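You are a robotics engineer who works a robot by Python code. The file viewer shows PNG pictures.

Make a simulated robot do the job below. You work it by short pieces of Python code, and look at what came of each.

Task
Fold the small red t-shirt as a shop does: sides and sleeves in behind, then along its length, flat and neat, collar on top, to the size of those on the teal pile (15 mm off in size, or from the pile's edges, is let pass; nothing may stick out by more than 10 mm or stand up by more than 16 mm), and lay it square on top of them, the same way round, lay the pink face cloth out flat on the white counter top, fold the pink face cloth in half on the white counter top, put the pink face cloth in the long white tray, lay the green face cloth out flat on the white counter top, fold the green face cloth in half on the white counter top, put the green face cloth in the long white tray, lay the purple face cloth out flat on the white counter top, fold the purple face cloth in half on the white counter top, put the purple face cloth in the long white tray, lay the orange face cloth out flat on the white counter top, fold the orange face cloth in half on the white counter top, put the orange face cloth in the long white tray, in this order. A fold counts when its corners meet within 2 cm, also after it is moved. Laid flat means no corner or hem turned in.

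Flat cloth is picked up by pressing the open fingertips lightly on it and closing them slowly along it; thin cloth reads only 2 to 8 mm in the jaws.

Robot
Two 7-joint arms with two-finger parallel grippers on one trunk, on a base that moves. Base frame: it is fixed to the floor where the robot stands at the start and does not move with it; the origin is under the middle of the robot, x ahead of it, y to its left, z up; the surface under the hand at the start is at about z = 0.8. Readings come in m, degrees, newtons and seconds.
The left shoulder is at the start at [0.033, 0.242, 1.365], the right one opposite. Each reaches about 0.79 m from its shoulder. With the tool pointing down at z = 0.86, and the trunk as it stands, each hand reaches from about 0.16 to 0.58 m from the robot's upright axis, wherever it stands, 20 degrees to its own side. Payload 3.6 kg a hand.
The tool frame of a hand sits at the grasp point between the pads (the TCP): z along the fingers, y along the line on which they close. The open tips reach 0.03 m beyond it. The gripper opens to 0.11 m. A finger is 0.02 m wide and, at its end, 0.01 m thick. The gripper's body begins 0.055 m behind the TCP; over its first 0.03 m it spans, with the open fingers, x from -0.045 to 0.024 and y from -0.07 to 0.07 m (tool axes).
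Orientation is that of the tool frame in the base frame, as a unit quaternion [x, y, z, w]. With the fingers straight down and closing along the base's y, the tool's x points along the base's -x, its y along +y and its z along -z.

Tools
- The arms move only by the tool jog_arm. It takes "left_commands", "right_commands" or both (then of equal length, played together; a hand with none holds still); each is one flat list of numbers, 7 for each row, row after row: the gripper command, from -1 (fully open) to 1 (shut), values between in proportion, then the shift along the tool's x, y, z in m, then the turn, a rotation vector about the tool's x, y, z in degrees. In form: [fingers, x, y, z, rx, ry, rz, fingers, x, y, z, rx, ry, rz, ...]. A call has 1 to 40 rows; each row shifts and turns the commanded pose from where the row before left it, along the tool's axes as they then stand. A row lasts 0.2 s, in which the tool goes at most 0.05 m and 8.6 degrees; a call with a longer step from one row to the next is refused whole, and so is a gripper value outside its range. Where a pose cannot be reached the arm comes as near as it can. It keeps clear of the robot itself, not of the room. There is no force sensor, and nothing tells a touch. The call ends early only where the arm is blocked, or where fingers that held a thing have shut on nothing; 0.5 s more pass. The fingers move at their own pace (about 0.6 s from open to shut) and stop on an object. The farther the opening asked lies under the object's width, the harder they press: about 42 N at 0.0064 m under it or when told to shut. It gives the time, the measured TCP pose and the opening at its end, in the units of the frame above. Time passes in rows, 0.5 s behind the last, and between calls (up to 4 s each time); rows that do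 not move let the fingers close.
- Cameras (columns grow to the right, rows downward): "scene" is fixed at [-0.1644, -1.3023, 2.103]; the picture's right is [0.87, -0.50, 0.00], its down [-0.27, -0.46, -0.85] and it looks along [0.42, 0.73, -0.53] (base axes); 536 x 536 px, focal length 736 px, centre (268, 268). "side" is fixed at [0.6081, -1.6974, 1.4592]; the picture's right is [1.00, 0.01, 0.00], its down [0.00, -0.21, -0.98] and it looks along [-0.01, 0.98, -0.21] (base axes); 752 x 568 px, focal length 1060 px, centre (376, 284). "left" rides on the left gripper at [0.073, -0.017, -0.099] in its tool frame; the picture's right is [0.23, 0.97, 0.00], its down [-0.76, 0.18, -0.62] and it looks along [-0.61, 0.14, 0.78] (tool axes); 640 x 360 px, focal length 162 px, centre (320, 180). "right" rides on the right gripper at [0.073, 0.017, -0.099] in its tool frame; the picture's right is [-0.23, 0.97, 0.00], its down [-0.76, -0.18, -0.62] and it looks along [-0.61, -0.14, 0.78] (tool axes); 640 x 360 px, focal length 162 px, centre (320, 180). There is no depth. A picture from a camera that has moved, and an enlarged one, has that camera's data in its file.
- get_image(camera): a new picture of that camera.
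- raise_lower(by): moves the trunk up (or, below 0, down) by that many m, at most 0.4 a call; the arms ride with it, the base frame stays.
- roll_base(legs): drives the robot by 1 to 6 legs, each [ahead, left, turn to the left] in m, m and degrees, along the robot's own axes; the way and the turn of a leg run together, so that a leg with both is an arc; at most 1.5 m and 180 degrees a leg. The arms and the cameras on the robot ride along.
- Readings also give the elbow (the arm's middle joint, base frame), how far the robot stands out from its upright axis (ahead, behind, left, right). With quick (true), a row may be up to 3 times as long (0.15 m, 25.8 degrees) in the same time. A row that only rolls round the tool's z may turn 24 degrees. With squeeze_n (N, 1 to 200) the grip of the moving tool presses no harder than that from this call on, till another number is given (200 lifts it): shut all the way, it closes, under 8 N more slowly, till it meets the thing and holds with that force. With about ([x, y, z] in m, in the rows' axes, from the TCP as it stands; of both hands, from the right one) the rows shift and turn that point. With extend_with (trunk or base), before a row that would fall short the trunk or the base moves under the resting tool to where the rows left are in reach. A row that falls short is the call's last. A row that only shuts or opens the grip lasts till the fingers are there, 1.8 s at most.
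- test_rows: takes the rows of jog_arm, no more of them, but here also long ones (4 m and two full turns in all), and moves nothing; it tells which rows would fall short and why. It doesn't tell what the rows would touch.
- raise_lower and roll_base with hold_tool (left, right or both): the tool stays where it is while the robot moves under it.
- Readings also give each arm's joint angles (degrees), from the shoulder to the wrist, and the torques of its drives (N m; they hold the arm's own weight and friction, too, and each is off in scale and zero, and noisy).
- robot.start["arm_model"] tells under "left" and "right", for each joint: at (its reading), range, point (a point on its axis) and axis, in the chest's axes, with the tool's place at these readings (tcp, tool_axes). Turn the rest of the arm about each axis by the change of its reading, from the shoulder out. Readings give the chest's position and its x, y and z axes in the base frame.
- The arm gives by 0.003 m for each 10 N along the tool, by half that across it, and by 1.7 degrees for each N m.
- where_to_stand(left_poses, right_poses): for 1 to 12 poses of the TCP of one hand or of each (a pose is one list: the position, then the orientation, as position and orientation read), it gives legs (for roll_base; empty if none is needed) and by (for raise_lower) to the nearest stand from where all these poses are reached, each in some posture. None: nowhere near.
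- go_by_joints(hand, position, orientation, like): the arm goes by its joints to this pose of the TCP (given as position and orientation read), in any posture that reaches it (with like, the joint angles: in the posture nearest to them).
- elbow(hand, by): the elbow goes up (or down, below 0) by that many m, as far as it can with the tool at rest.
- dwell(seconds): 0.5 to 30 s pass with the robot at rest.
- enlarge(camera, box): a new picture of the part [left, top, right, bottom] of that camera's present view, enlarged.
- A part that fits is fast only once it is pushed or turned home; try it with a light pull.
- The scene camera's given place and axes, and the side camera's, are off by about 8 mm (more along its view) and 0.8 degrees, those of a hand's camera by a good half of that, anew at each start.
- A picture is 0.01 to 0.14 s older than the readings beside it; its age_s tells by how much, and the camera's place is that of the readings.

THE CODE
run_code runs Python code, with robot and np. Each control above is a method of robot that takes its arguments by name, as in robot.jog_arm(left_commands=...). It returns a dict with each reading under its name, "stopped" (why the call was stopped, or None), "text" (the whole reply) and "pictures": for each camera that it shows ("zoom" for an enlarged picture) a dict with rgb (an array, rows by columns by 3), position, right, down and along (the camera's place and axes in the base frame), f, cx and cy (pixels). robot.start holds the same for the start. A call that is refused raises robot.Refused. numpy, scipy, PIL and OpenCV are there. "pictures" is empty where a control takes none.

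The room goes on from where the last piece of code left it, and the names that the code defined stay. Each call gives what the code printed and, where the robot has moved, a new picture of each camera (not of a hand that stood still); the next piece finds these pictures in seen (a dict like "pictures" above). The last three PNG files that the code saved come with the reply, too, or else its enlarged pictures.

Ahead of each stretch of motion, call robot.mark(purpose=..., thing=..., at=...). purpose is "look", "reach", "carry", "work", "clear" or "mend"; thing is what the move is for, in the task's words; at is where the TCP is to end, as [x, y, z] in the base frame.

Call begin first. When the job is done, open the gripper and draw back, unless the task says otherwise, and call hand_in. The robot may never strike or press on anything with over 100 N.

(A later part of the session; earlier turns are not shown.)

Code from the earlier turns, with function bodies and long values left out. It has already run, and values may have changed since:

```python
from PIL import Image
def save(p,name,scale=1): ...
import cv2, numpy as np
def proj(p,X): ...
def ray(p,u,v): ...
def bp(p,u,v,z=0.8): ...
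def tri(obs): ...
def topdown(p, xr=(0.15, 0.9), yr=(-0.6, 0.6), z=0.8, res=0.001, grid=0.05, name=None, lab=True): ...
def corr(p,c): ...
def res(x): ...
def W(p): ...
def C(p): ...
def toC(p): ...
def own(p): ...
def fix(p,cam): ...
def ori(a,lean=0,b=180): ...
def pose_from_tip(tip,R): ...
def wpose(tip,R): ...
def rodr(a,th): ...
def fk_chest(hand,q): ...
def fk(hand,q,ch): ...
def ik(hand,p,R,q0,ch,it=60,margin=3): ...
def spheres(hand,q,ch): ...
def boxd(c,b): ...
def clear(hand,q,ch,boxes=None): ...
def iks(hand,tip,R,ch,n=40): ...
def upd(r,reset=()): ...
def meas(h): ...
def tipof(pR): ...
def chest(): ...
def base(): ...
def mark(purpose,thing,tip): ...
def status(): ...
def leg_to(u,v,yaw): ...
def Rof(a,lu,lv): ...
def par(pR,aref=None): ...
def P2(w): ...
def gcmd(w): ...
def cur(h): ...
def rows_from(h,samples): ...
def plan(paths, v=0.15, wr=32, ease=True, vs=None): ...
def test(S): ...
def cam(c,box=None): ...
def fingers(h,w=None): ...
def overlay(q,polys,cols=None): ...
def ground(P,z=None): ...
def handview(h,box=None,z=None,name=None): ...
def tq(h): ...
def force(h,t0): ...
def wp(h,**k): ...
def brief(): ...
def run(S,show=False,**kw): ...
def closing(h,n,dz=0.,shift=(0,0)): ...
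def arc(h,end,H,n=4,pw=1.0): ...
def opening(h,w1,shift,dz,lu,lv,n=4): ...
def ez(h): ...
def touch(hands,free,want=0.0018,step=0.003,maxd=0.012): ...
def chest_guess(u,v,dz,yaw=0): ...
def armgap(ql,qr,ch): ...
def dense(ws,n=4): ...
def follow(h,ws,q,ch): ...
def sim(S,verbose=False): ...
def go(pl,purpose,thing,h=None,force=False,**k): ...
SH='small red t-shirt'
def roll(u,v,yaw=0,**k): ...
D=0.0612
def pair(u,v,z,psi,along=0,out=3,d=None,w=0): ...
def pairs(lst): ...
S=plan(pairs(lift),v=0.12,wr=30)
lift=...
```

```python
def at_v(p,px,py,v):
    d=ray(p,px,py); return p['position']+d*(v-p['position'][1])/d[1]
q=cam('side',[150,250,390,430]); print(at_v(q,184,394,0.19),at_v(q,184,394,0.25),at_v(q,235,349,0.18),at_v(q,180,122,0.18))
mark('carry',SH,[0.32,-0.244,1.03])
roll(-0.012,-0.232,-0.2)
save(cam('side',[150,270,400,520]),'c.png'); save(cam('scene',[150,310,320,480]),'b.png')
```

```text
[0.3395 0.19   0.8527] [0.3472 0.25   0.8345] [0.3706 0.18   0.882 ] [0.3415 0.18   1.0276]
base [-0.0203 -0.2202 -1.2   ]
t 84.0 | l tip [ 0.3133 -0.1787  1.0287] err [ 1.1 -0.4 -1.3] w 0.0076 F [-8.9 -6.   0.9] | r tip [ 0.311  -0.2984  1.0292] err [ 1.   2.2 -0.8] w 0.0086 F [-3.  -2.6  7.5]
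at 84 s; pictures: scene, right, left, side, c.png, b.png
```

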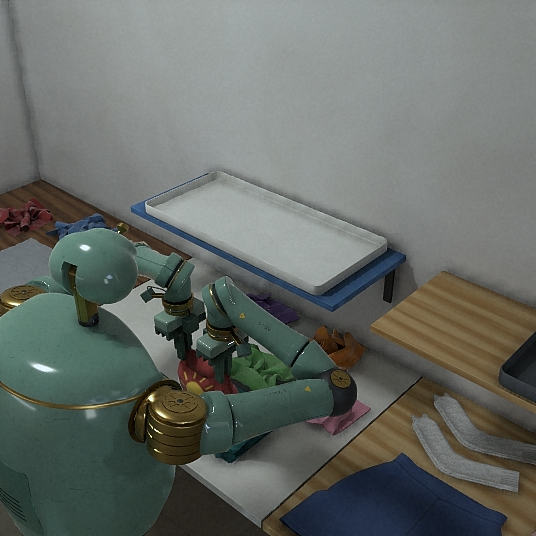

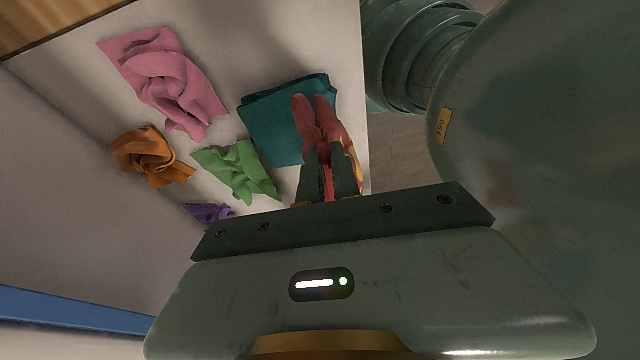

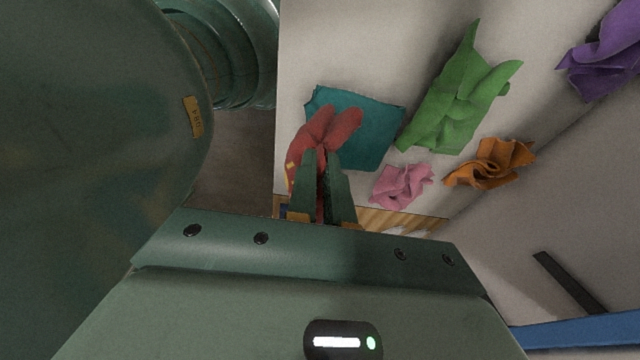

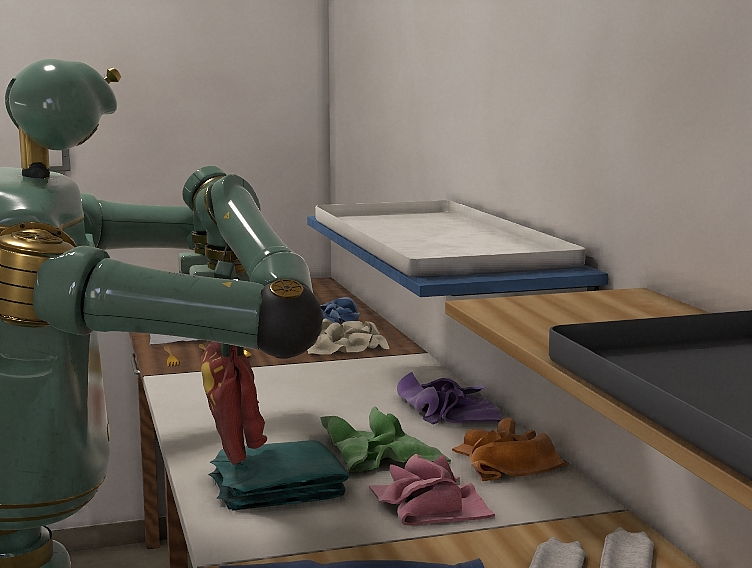

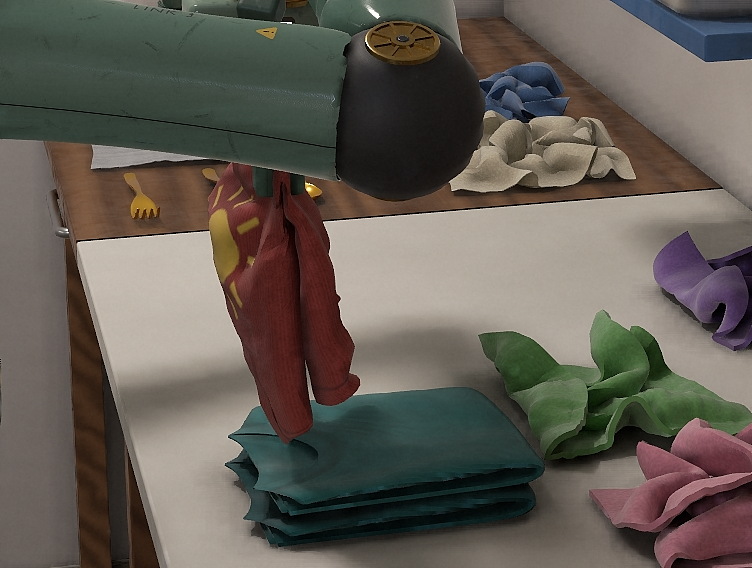

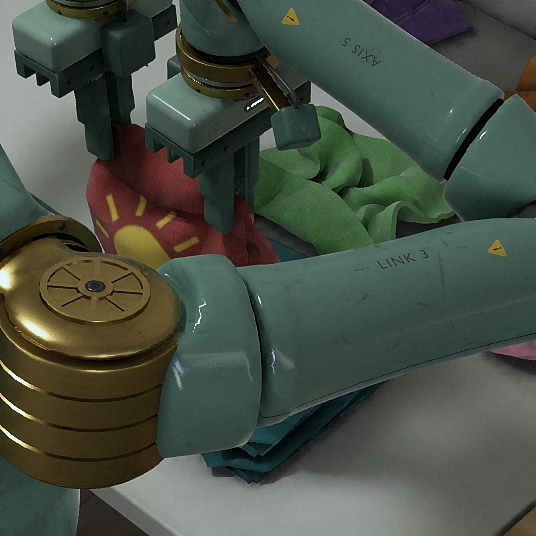

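```python
qL=cam('left',[260,60,460,190]); qR=cam('right',[200,50,400,190])
a=topdown(qL,xr=(0.24,0.52),yr=(-0.37,-0.12),z=0.83,res=0.0005,grid=0.02); b=topdown(qR,xr=(0.24,0.52),yr=(-0.37,-0.12),z=0.83,res=0.0005,grid=0.02)
Image.fromarray(np.hstack([a,b])).save('a.png'); save(qL,'b.png'); save(qR,'c.png')
q=cam('side',[150,270,400,520]); print(at_v(q,285,442,-0.29),at_v(q,335,405,-0.31),at_v(q,358,385,-0.31),at_v(q,262,197,-0.30), at_v(q,253,488,-0.293), at_v(q,544,470,-0.325))
```

```text
[ 0.313  -0.29    0.8543] [ 0.3438 -0.31    0.8844] [ 0.3594 -0.31    0.8966] [ 0.3013 -0.3     1.0276] [ 0.2904 -0.293   0.8256] [ 0.4823 -0.325   0.8283]
at 85 s; pictures: a.png, b.png, c.png
```

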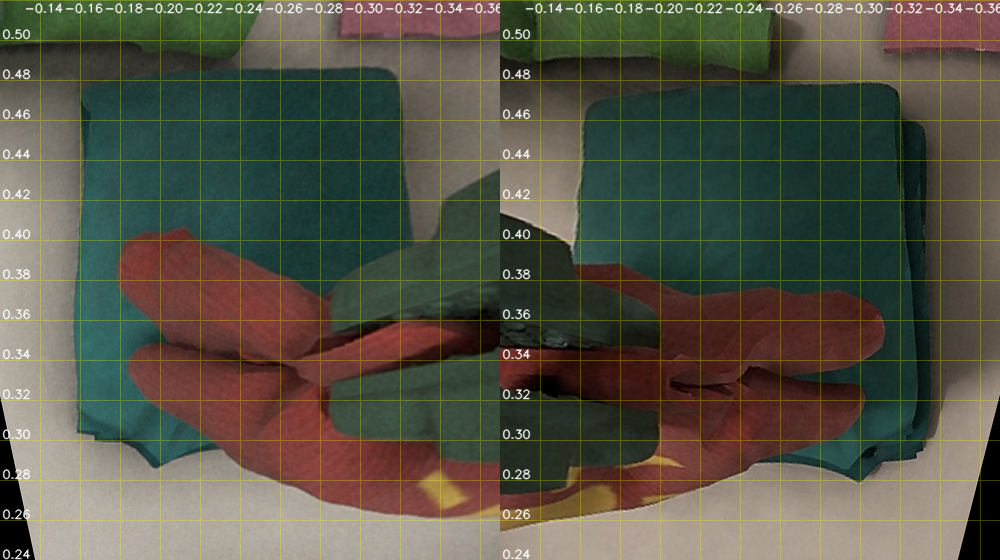

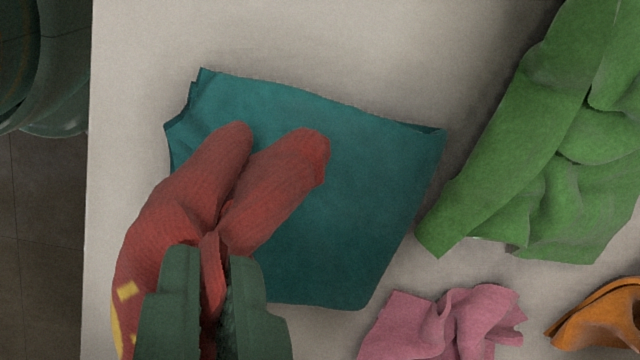

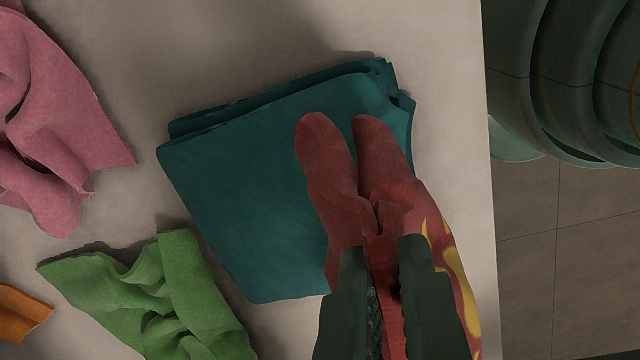

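```python
print(cur('left'),cur('right'))
VC=-0.2440
p1=[(0.283,VC,1.024,-90,8,3),(0.267,VC,1.003,-90,16,3),(0.268,VC,0.98,-90,22,3)]
p2=[(0.33,VC,0.958,-90,25,3),(0.395,VC,0.915,-90,22,3),(0.44,VC,0.875,-90,18,3),(0.458,VC,0.852,-90,15,3)]
S=plan(pairs(p1+p2),v=0.07); sim(S); test(S)
go(pairs(p1),'carry',SH,v=0.07)
save(cam('side',[160,340,380,520]),'c.png'); save(cam('left',[220,60,460,195]),'a.png'); save(cam('right',[200,60,440,195]),'b.png')
```

```text
[ 0.3121 -0.1783  1.03   89.      0.0524  2.9995  0.    ] [  0.31    -0.3006   1.03   -91.      -0.0524  -2.9995   0.    ]
 sim left 24 rows; end q [  61.    8.  -55.   74.  115. -141.   19.] min clr 0.012@20 max err 0.0000@0
 sim right 24 rows; end q [  75.   18.  -78.   76. -138.  117.  106.] min clr 0.012@20 max err 0.0000@0
 gap 0.029@10
 test: every row is in reach
 sim left 8 rows; end q [  77.   22.  -70.  120.  147. -130.   57.] min clr 0.148@1 max err 0.0000@0
 sim right 8 rows; end q [  74.   27.  -67.  123. -131.  136.  134.] min clr 0.167@7 max err 0.0000@0
 gap 0.029@6
 test: every row is in reach
t 87.1 | l tip [ 0.2699 -0.1834  0.9783] err [ 1.9 -0.6 -1.7] w 0.0076 F [-4.4 -8.9 -0.5] | r tip [ 0.2692 -0.3023  0.9802] err [1.2 2.9 0.2] w 0.0079 F [ 2.4 -0.9  5.5]
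at 87 s; pictures: scene, right, left, side, c.png, a.png, b.png
```

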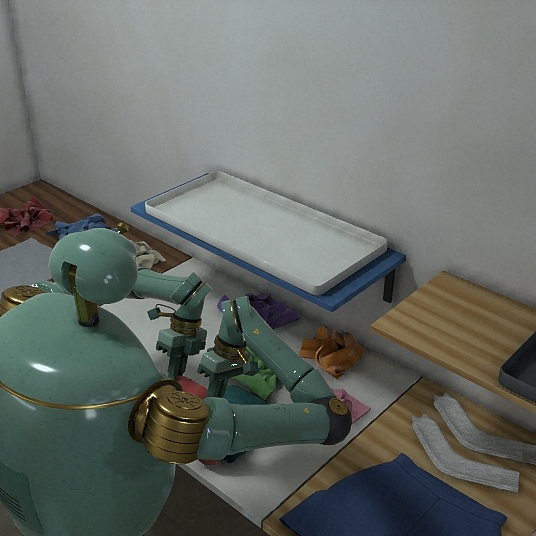

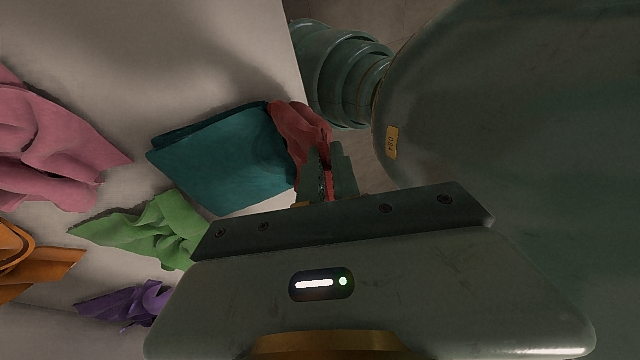

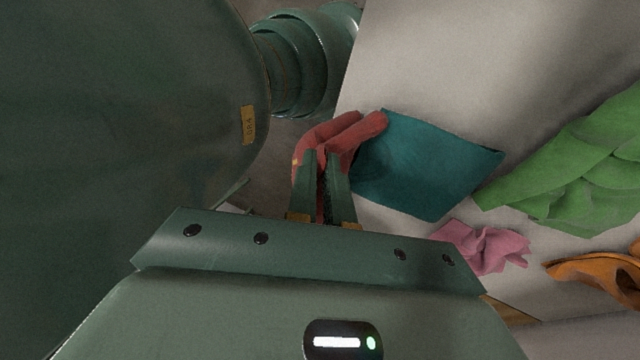

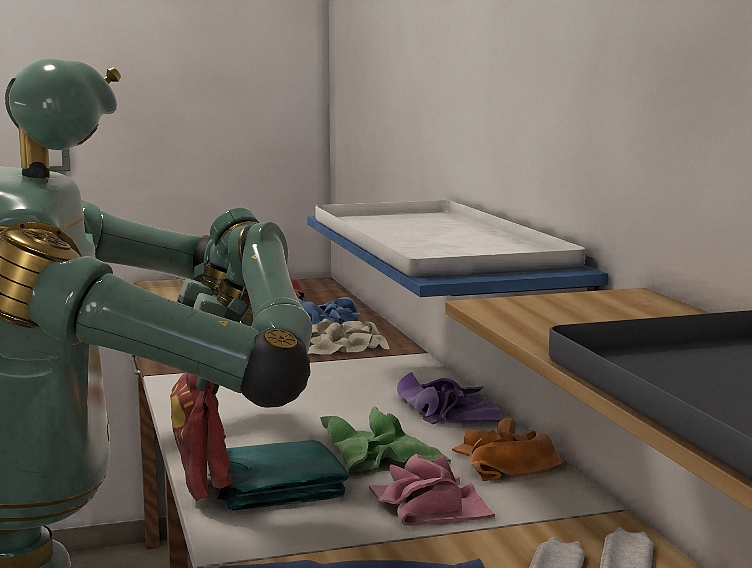

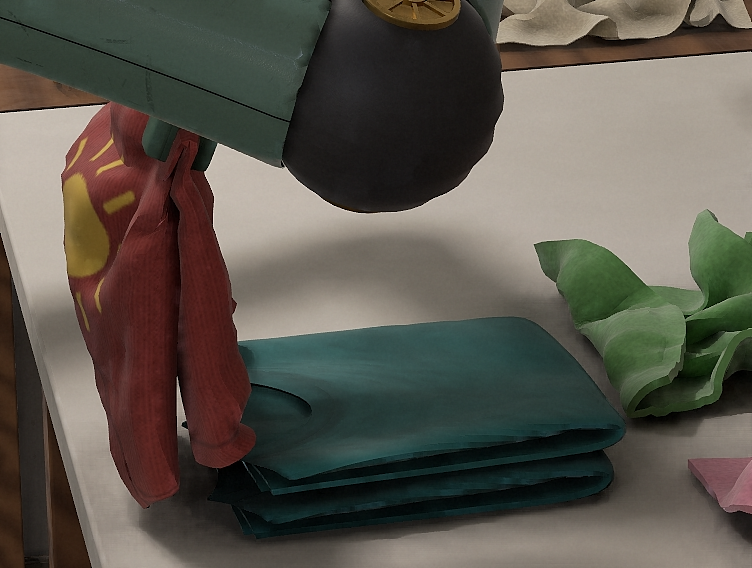

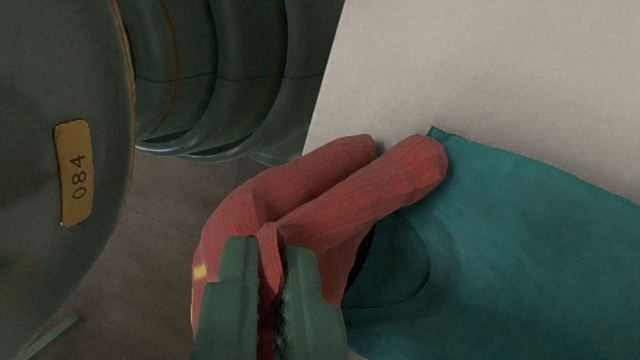

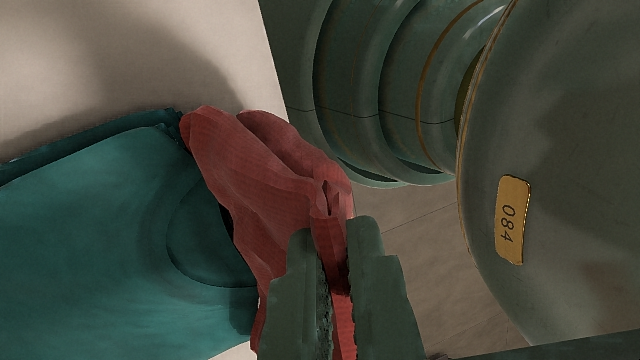

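```python
p2=[(0.302,VC,0.973,-90,23,3),(0.348,VC,0.953,-90,24,3),(0.40,VC,0.913,-90,20,3)]
go(pairs(p2),'carry',SH,v=0.06)
save(cam('side',[170,370,380,530]),'c.png'); save(cam('left',[160,40,480,220]),'a.png'); save(cam('right',[160,40,480,220]),'b.png')
```

```text
sim left 15 rows; end q [  70.   16.  -65.   89.  137. -140.   35.] min clr 0.037@14 max err 0.0000@0
 sim right 15 rows; end q [  78.   23.  -76.   92. -133.  127.  113.] min clr 0.037@14 max err 0.0000@0
 gap 0.029@7
 test: every row is in reach
t 90.9 | l tip [ 0.4023 -0.1824  0.912 ] err [ 2.3  0.4 -1. ] w 0.0076 F [ 0.9 -8.5 -6.8] | r tip [ 0.4008 -0.3028  0.9127] err [ 0.8  2.4 -0.3] w 0.0079 F [ 1.1  1.2 -2.3]
at 91 s; pictures: scene, right, left, side, c.png, a.png, b.png
```

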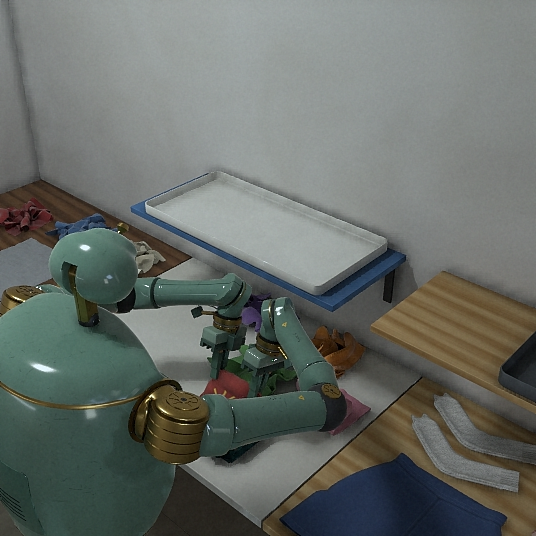

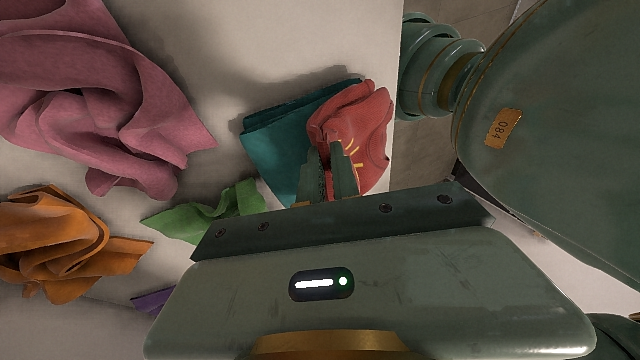

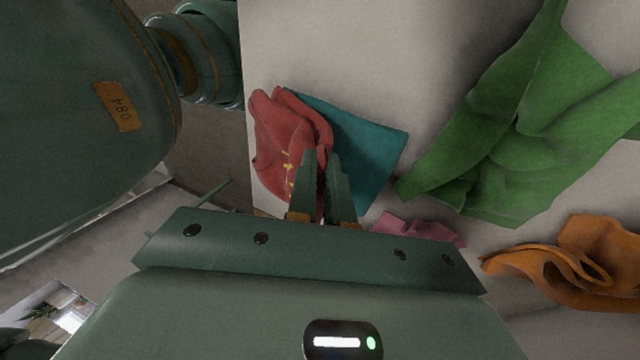

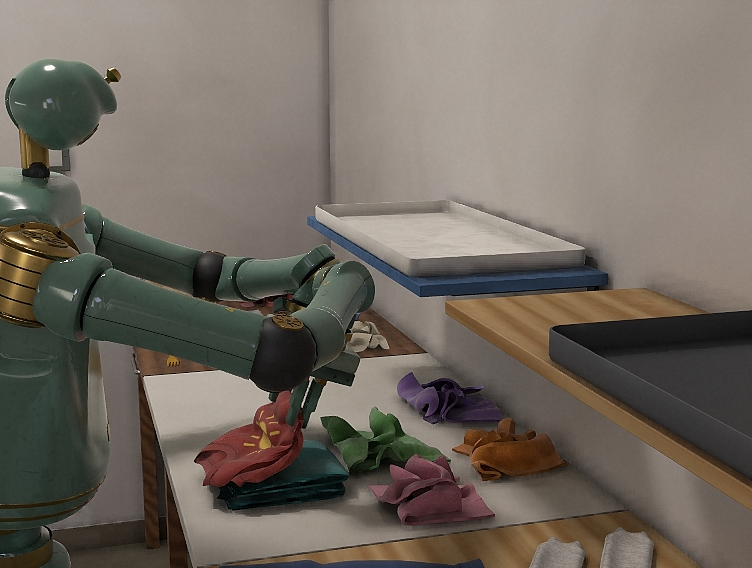

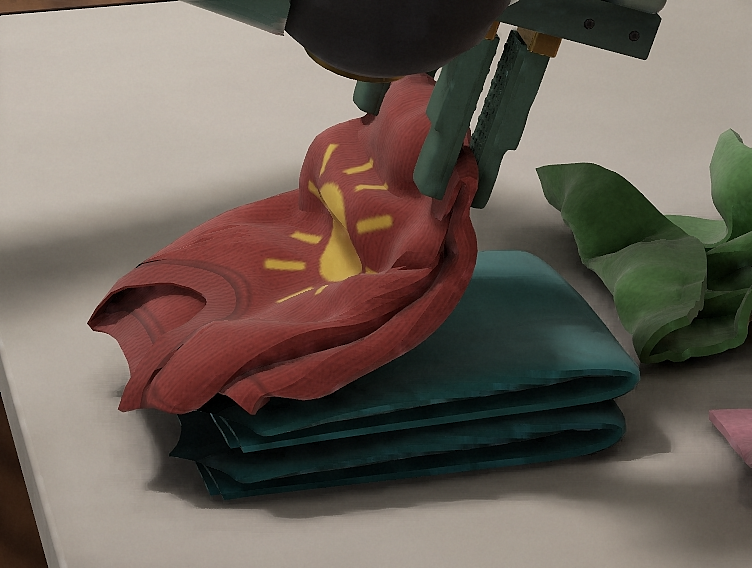

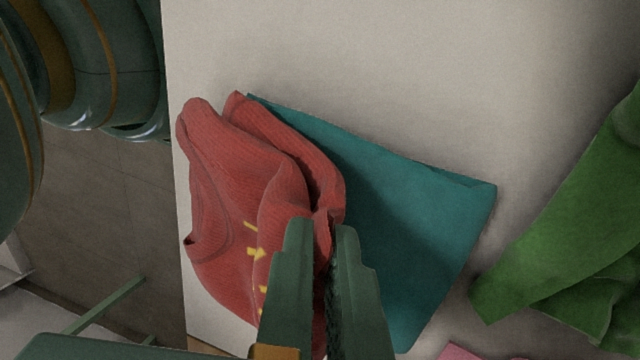

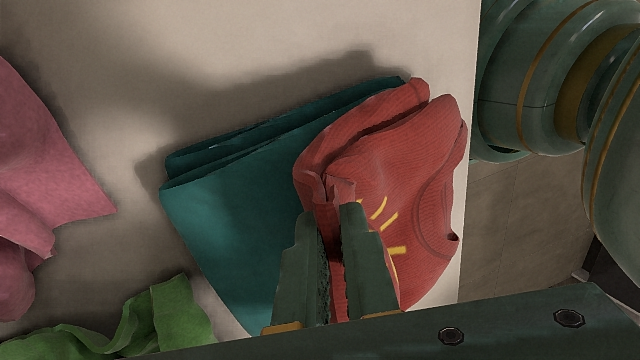

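```python
p3=[(0.434,VC,0.882,-90,15,3,0.063),(0.452,VC,0.858,-90,13,3,0.0645)]
go(pairs(p3),'carry',SH,v=0.05)
qs=cam('side',[170,390,380,530]); save(qs,'c.png'); qL=cam('left',[120,20,440,200]); qR=cam('right',[200,20,520,200])
Image.fromarray(np.vstack([qL['rgb'],qR['rgb']])).save('b.png')
a=topdown(qL,xr=(0.24,0.52),yr=(-0.37,-0.12),z=0.84,res=0.0005,grid=0.02); b=topdown(qR,xr=(0.24,0.52),yr=(-0.37,-0.12),z=0.84,res=0.0005,grid=0.02)
Image.fromarray(np.hstack([a,b])).save('a.png')
```

```text
sim left 10 rows; end q [  64.   12.  -61.   79.  116. -134.   18.] min clr 0.022@7 max err 0.0000@0
 sim right 10 rows; end q [  75.   20.  -78.   81. -138.  116.  110.] min clr 0.022@7 max err 0.0000@0
 gap 0.029@0
 test: every row is in reach
t 93.6 | l tip [ 0.4531 -0.1785  0.8573] err [ 1.1  1.  -0.7] w 0.0076 F [  4.7 -11.2 -10.8] | r tip [ 0.4525 -0.3057  0.8581] err [0.5 2.8 0.1] w 0.0079 F [ 1.4  2.6 -1.9]
at 94 s; pictures: scene, right, left, side, c.png, b.png, a.png
```

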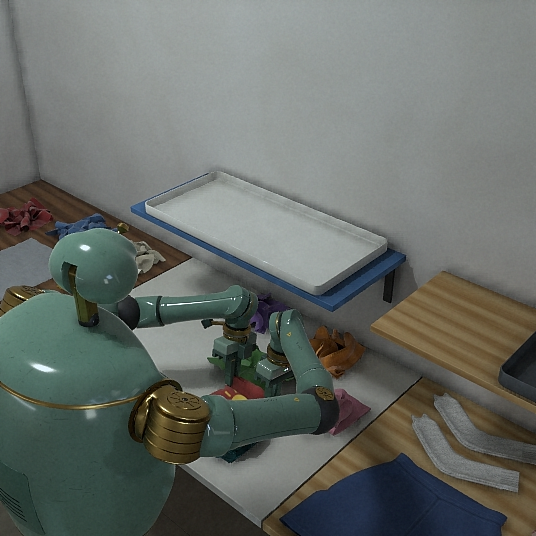

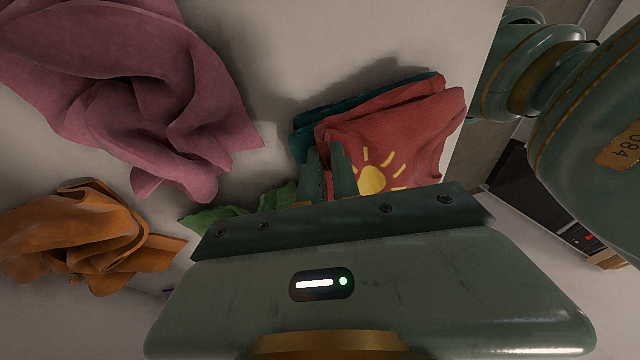

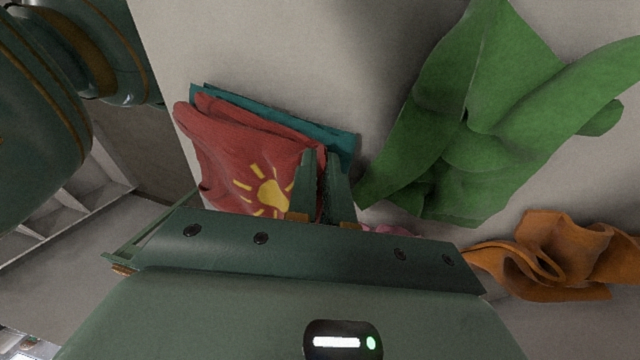

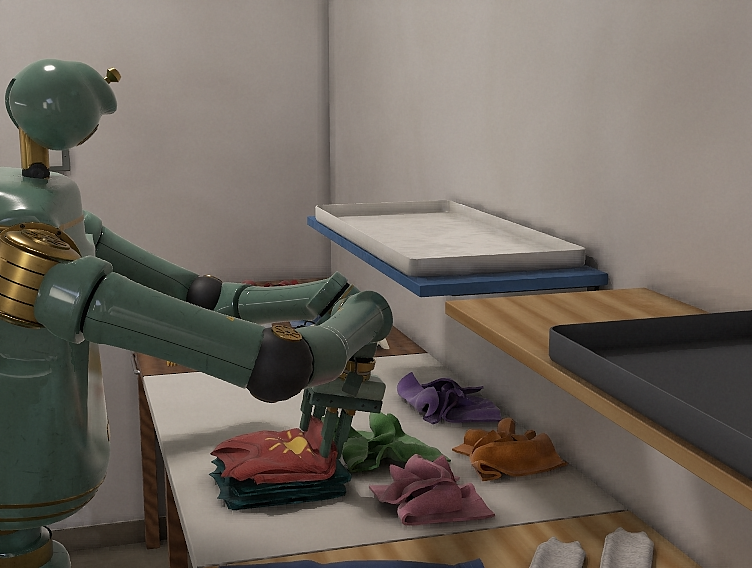

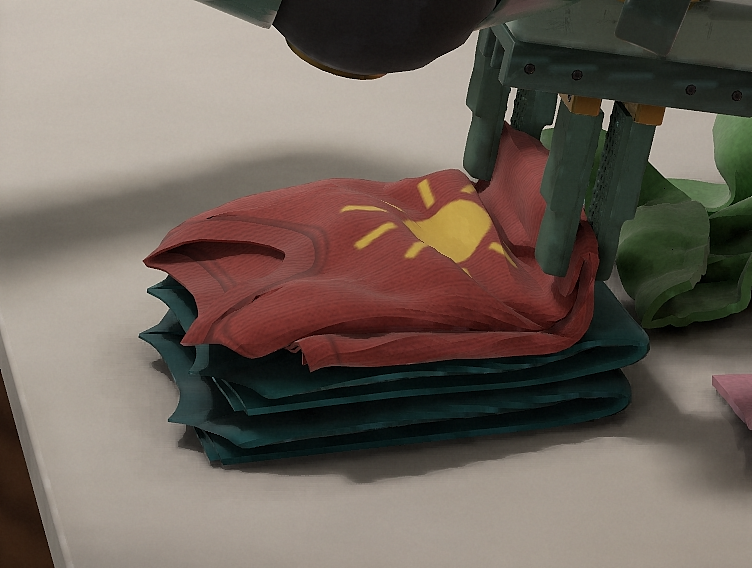

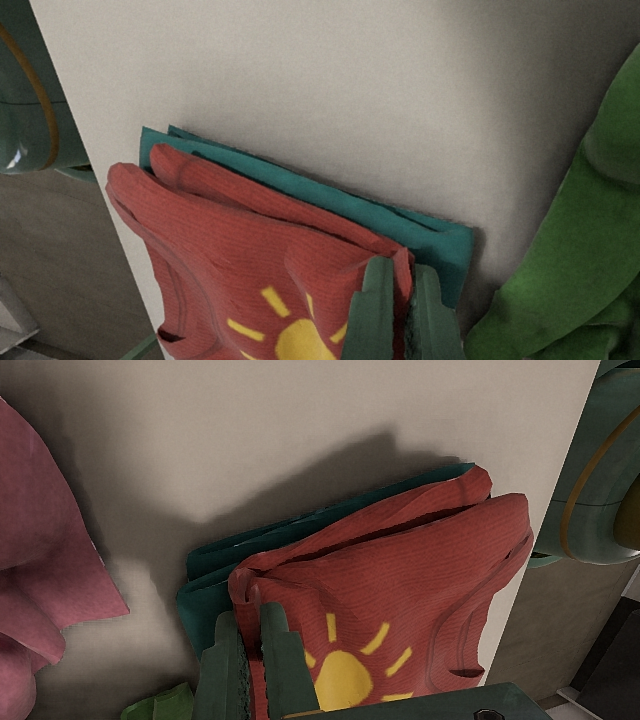

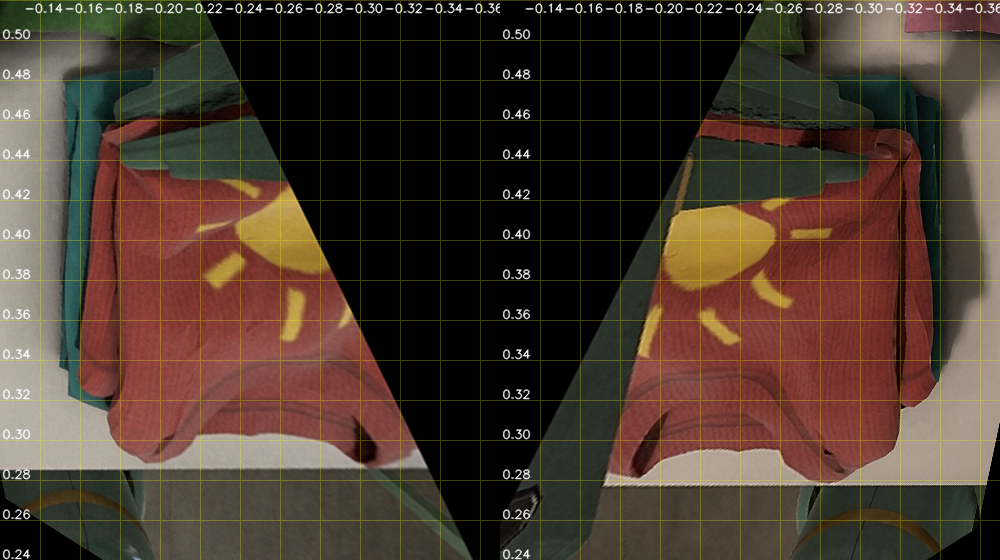

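```python
O={}
for h in ('left','right'):
    w0=cur(h); out=[]
    for f in np.linspace(0,1,7)[1:]:
        s=w0.copy(); s[6]=max(0.014,0.008+0.046*f); s[0]+=0.024*f; s[1]+=0.001*f; s[2]+=0.002*f; s[4]+=(2-w0[4])*f; out.append(s)
    O[h]=np.array(out)
sim(O); r=test(O); assert 'every row' in r['text']
mark('clear',SH,O['left'][-1][:3]); run(O)
qs=cam('side',[170,390,380,530]); save(qs,'c.png'); qL=cam('left',[120,20,440,200]); qR=cam('right',[200,20,520,200])
Image.fromarray(np.vstack([qL['rgb'],qR['rgb']])).save('b.png')
```

```text
sim left 6 rows; end q [  61.   13.  -58.   85.  102. -130.   16.] min clr 0.024@0 max err 0.0000@0
 sim right 6 rows; end q [  75.   22.  -77.   87. -144.  110.  116.] min clr 0.024@0 max err 0.0000@0
 gap 0.036@0
 test: every row is in reach
t 95.8 | l tip [ 0.4778 -0.1778  0.8589] err [ 1.8  0.7 -1.1] w 0.0536 F [ 6.  -9.  -9.2] | r tip [ 0.4763 -0.3051  0.8591] err [ 0.3  2.4 -0.9] w 0.0540 F [ 0.9 -0.3 -1.4]
at 96 s; pictures: scene, right, left, side, c.png, b.png
```

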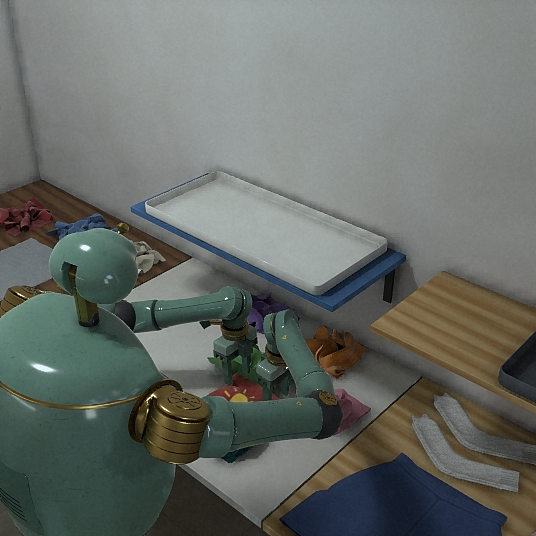

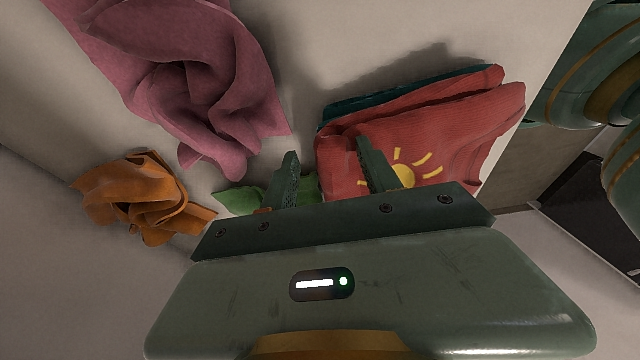

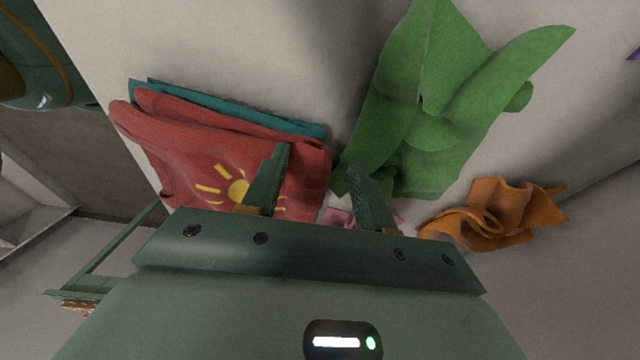

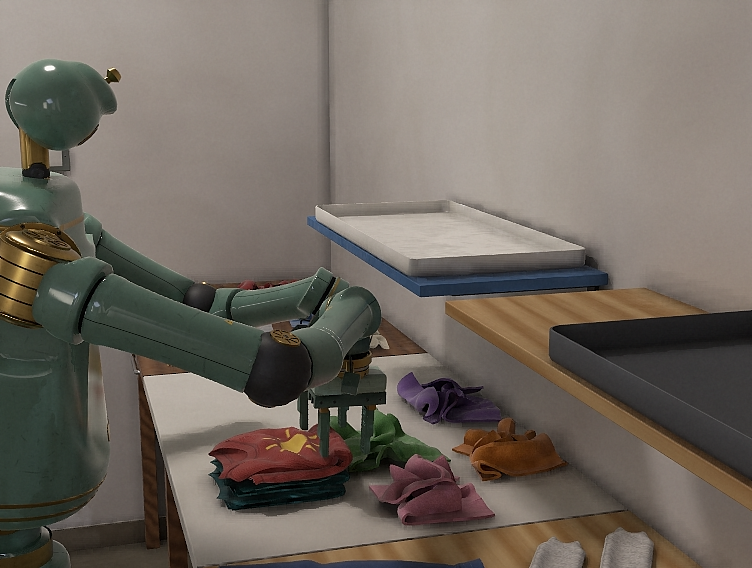

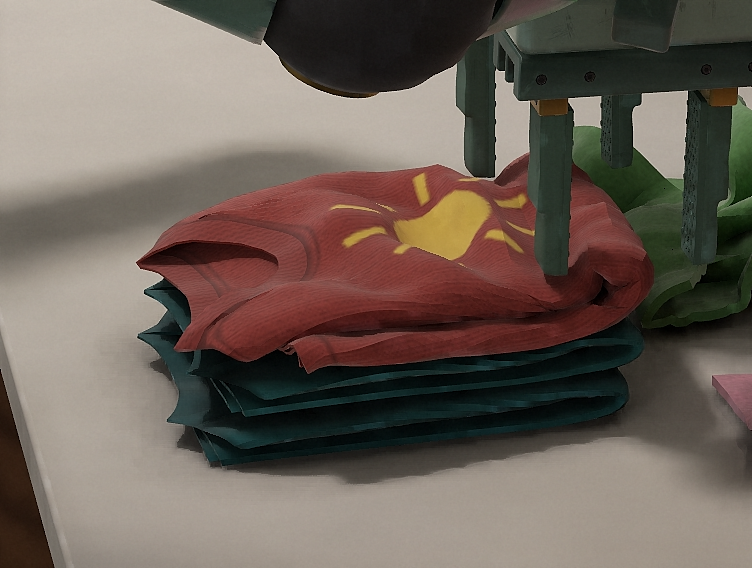

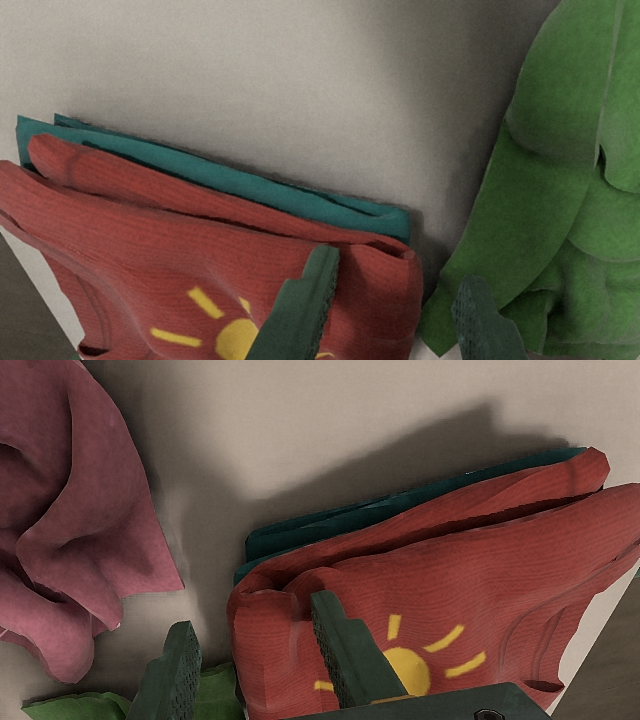

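```python
pl={'left':[[0.474,-0.176,0.885,90,-2,3,0.06],[0.44,-0.13,0.95,90,-4,3,0.06]],
    'right':[[0.474,-0.31,0.885,-90,-2,-3,0.06],[0.44,-0.355,0.95,-90,-4,-3,0.06]]}
go(pl,'clear',SH,v=0.12)
qs=cam('side',[200,410,366,525]); save(qs,'c.png'); qL=cam('left',[180,60,420,220]); qR=cam('right',[220,60,460,220])
Image.fromarray(np.vstack([qL['rgb'],qR['rgb']])).save('b.png')
a=topdown(qL,xr=(0.24,0.52),yr=(-0.37,-0.12),z=0.85,res=0.0005,grid=0.02); b=topdown(qR,xr=(0.24,0.52),yr=(-0.37,-0.12),z=0.85,res=0.0005,grid=0.02)
Image.fromarray(np.hstack([a,b])).save('a.png')
```

```text
sim left 7 rows; end q [  70.   27.  -61.  109.  120. -137.   34.] min clr 0.039@0 max err 0.0000@0
 sim right 7 rows; end q [  82.   35.  -74.  110. -143.  118.  121.] min clr 0.039@0 max err 0.0000@0
 gap 0.037@0
 test: every row is in reach
t 100.0 | l tip [ 0.4409 -0.1289  0.9491] err [ 0.9  1.1 -0.9] w 0.0594 F [-0.8 -8.1 -3.8] | r tip [ 0.4408 -0.3526  0.9502] err [0.8 2.4 0.2] w 0.0601 F [-0.8  0.2  0.7]
at 100 s; pictures: scene, right, left, side, c.png, b.png, a.png
```

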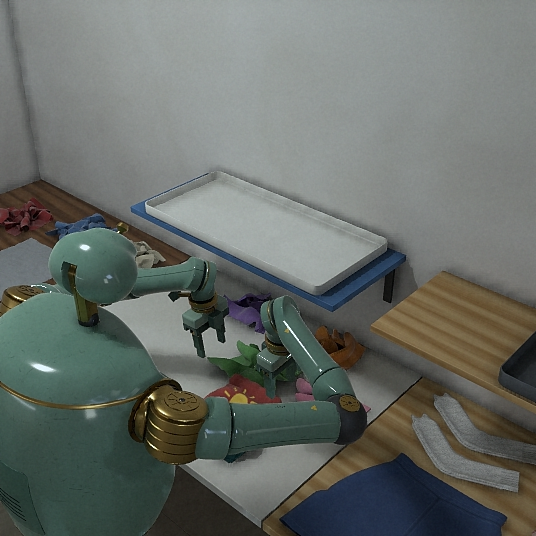

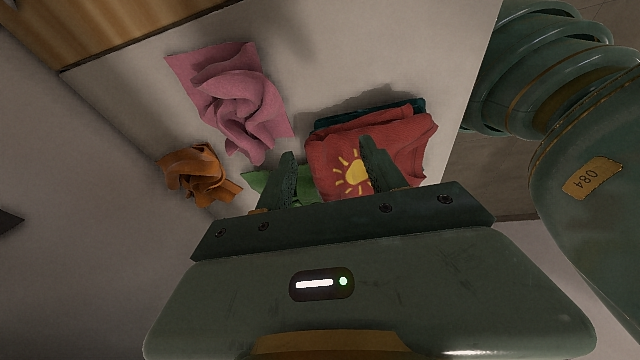

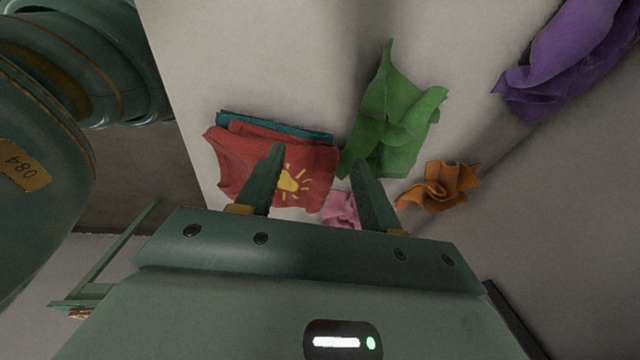

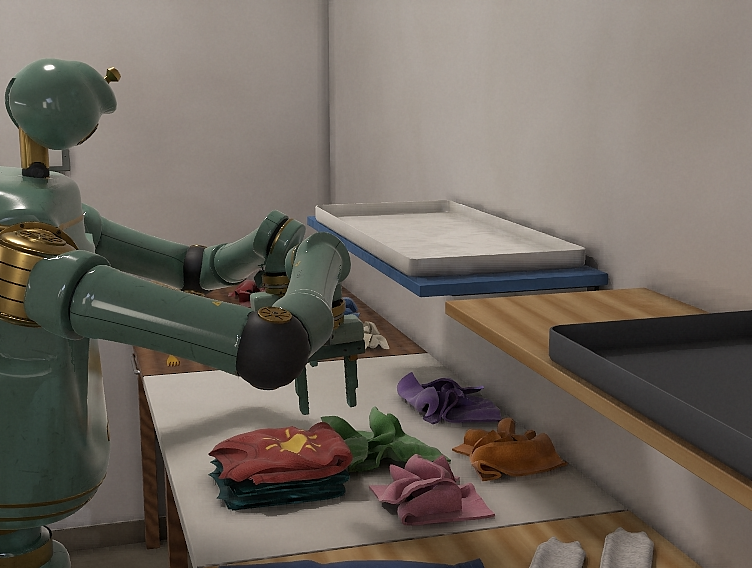

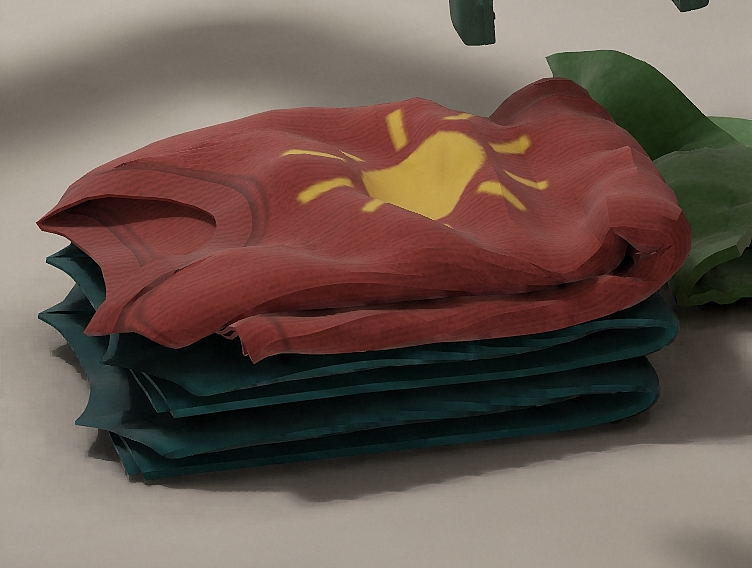

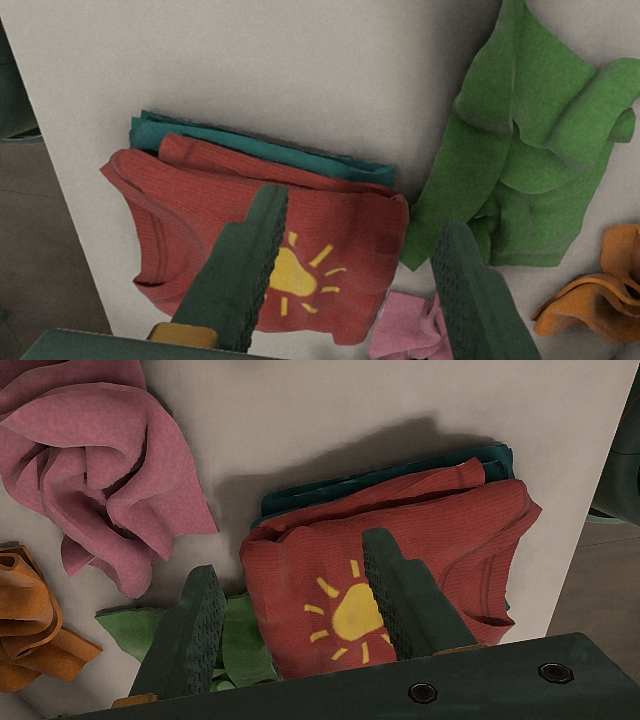

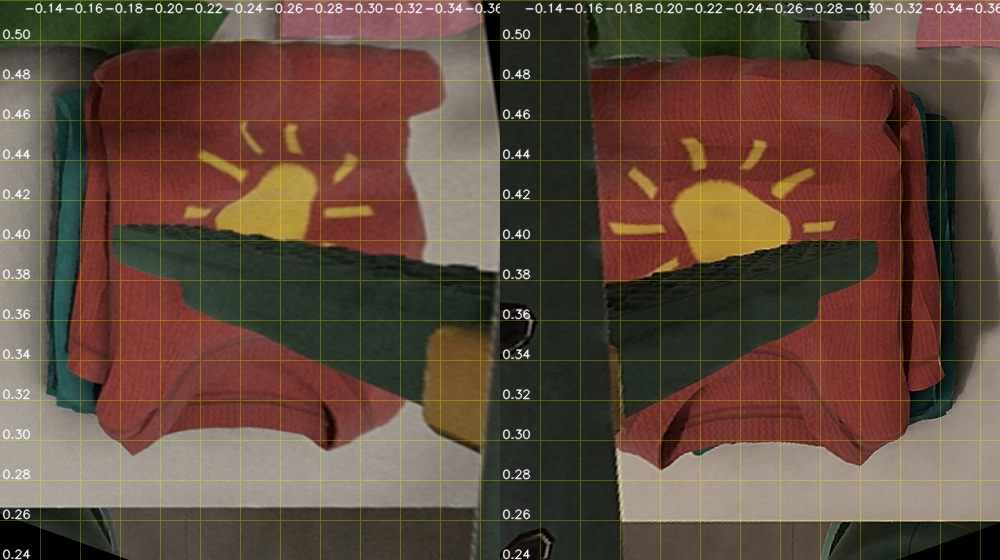

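```python
qs=cam('side',[200,410,366,525]); qL=cam('left',[190,100,370,220]); qR=cam('right',[280,90,460,210]); qc=cam('scene',[195,360,295,460])
save(qL,'a.png',1.5); save(qR,'b.png',1.5); save(qc,'c.png',1.5)
for n,px,py,v in [('R peak',635,148,-0.305),('L peak',550,80,-0.18),('neck R',85,333,-0.295),('neck L',38,224,-0.195),('neckline',215,220,-0.245),('sun',440,175,-0.243),('left ridge',415,98,-0.19),('left sh',270,112,-0.18),('fold bottom',640,300,-0.325),('fold out',692,240,-0.32),('hem corner',252,362,-0.335),('teal top fold',660,290,-0.32),('teal bottom',620,425,-0.325)]:
    print(n,at_v(qs,px,py,v))
```

```text
R peak [ 0.4741 -0.305   0.8859]
L peak [ 0.4748 -0.18    0.8676]
neck R [ 0.2873 -0.295   0.8371]
neck L [ 0.2855 -0.195   0.8386]
neckline [ 0.3399 -0.245   0.8526]
sun [ 0.4197 -0.243   0.8597]
left ridge [ 0.4224 -0.19    0.8695]
left sh [ 0.3715 -0.18    0.866 ]
fold bottom [ 0.4702 -0.325   0.8392]
fold out [ 0.4899 -0.32    0.8566]
hem corner [ 0.3361 -0.335   0.8371]
teal top fold [ 0.4785 -0.32    0.8399]
teal bottom [ 0.4629 -0.325   0.7951]
at 100 s; pictures: a.png, b.png, c.png
```

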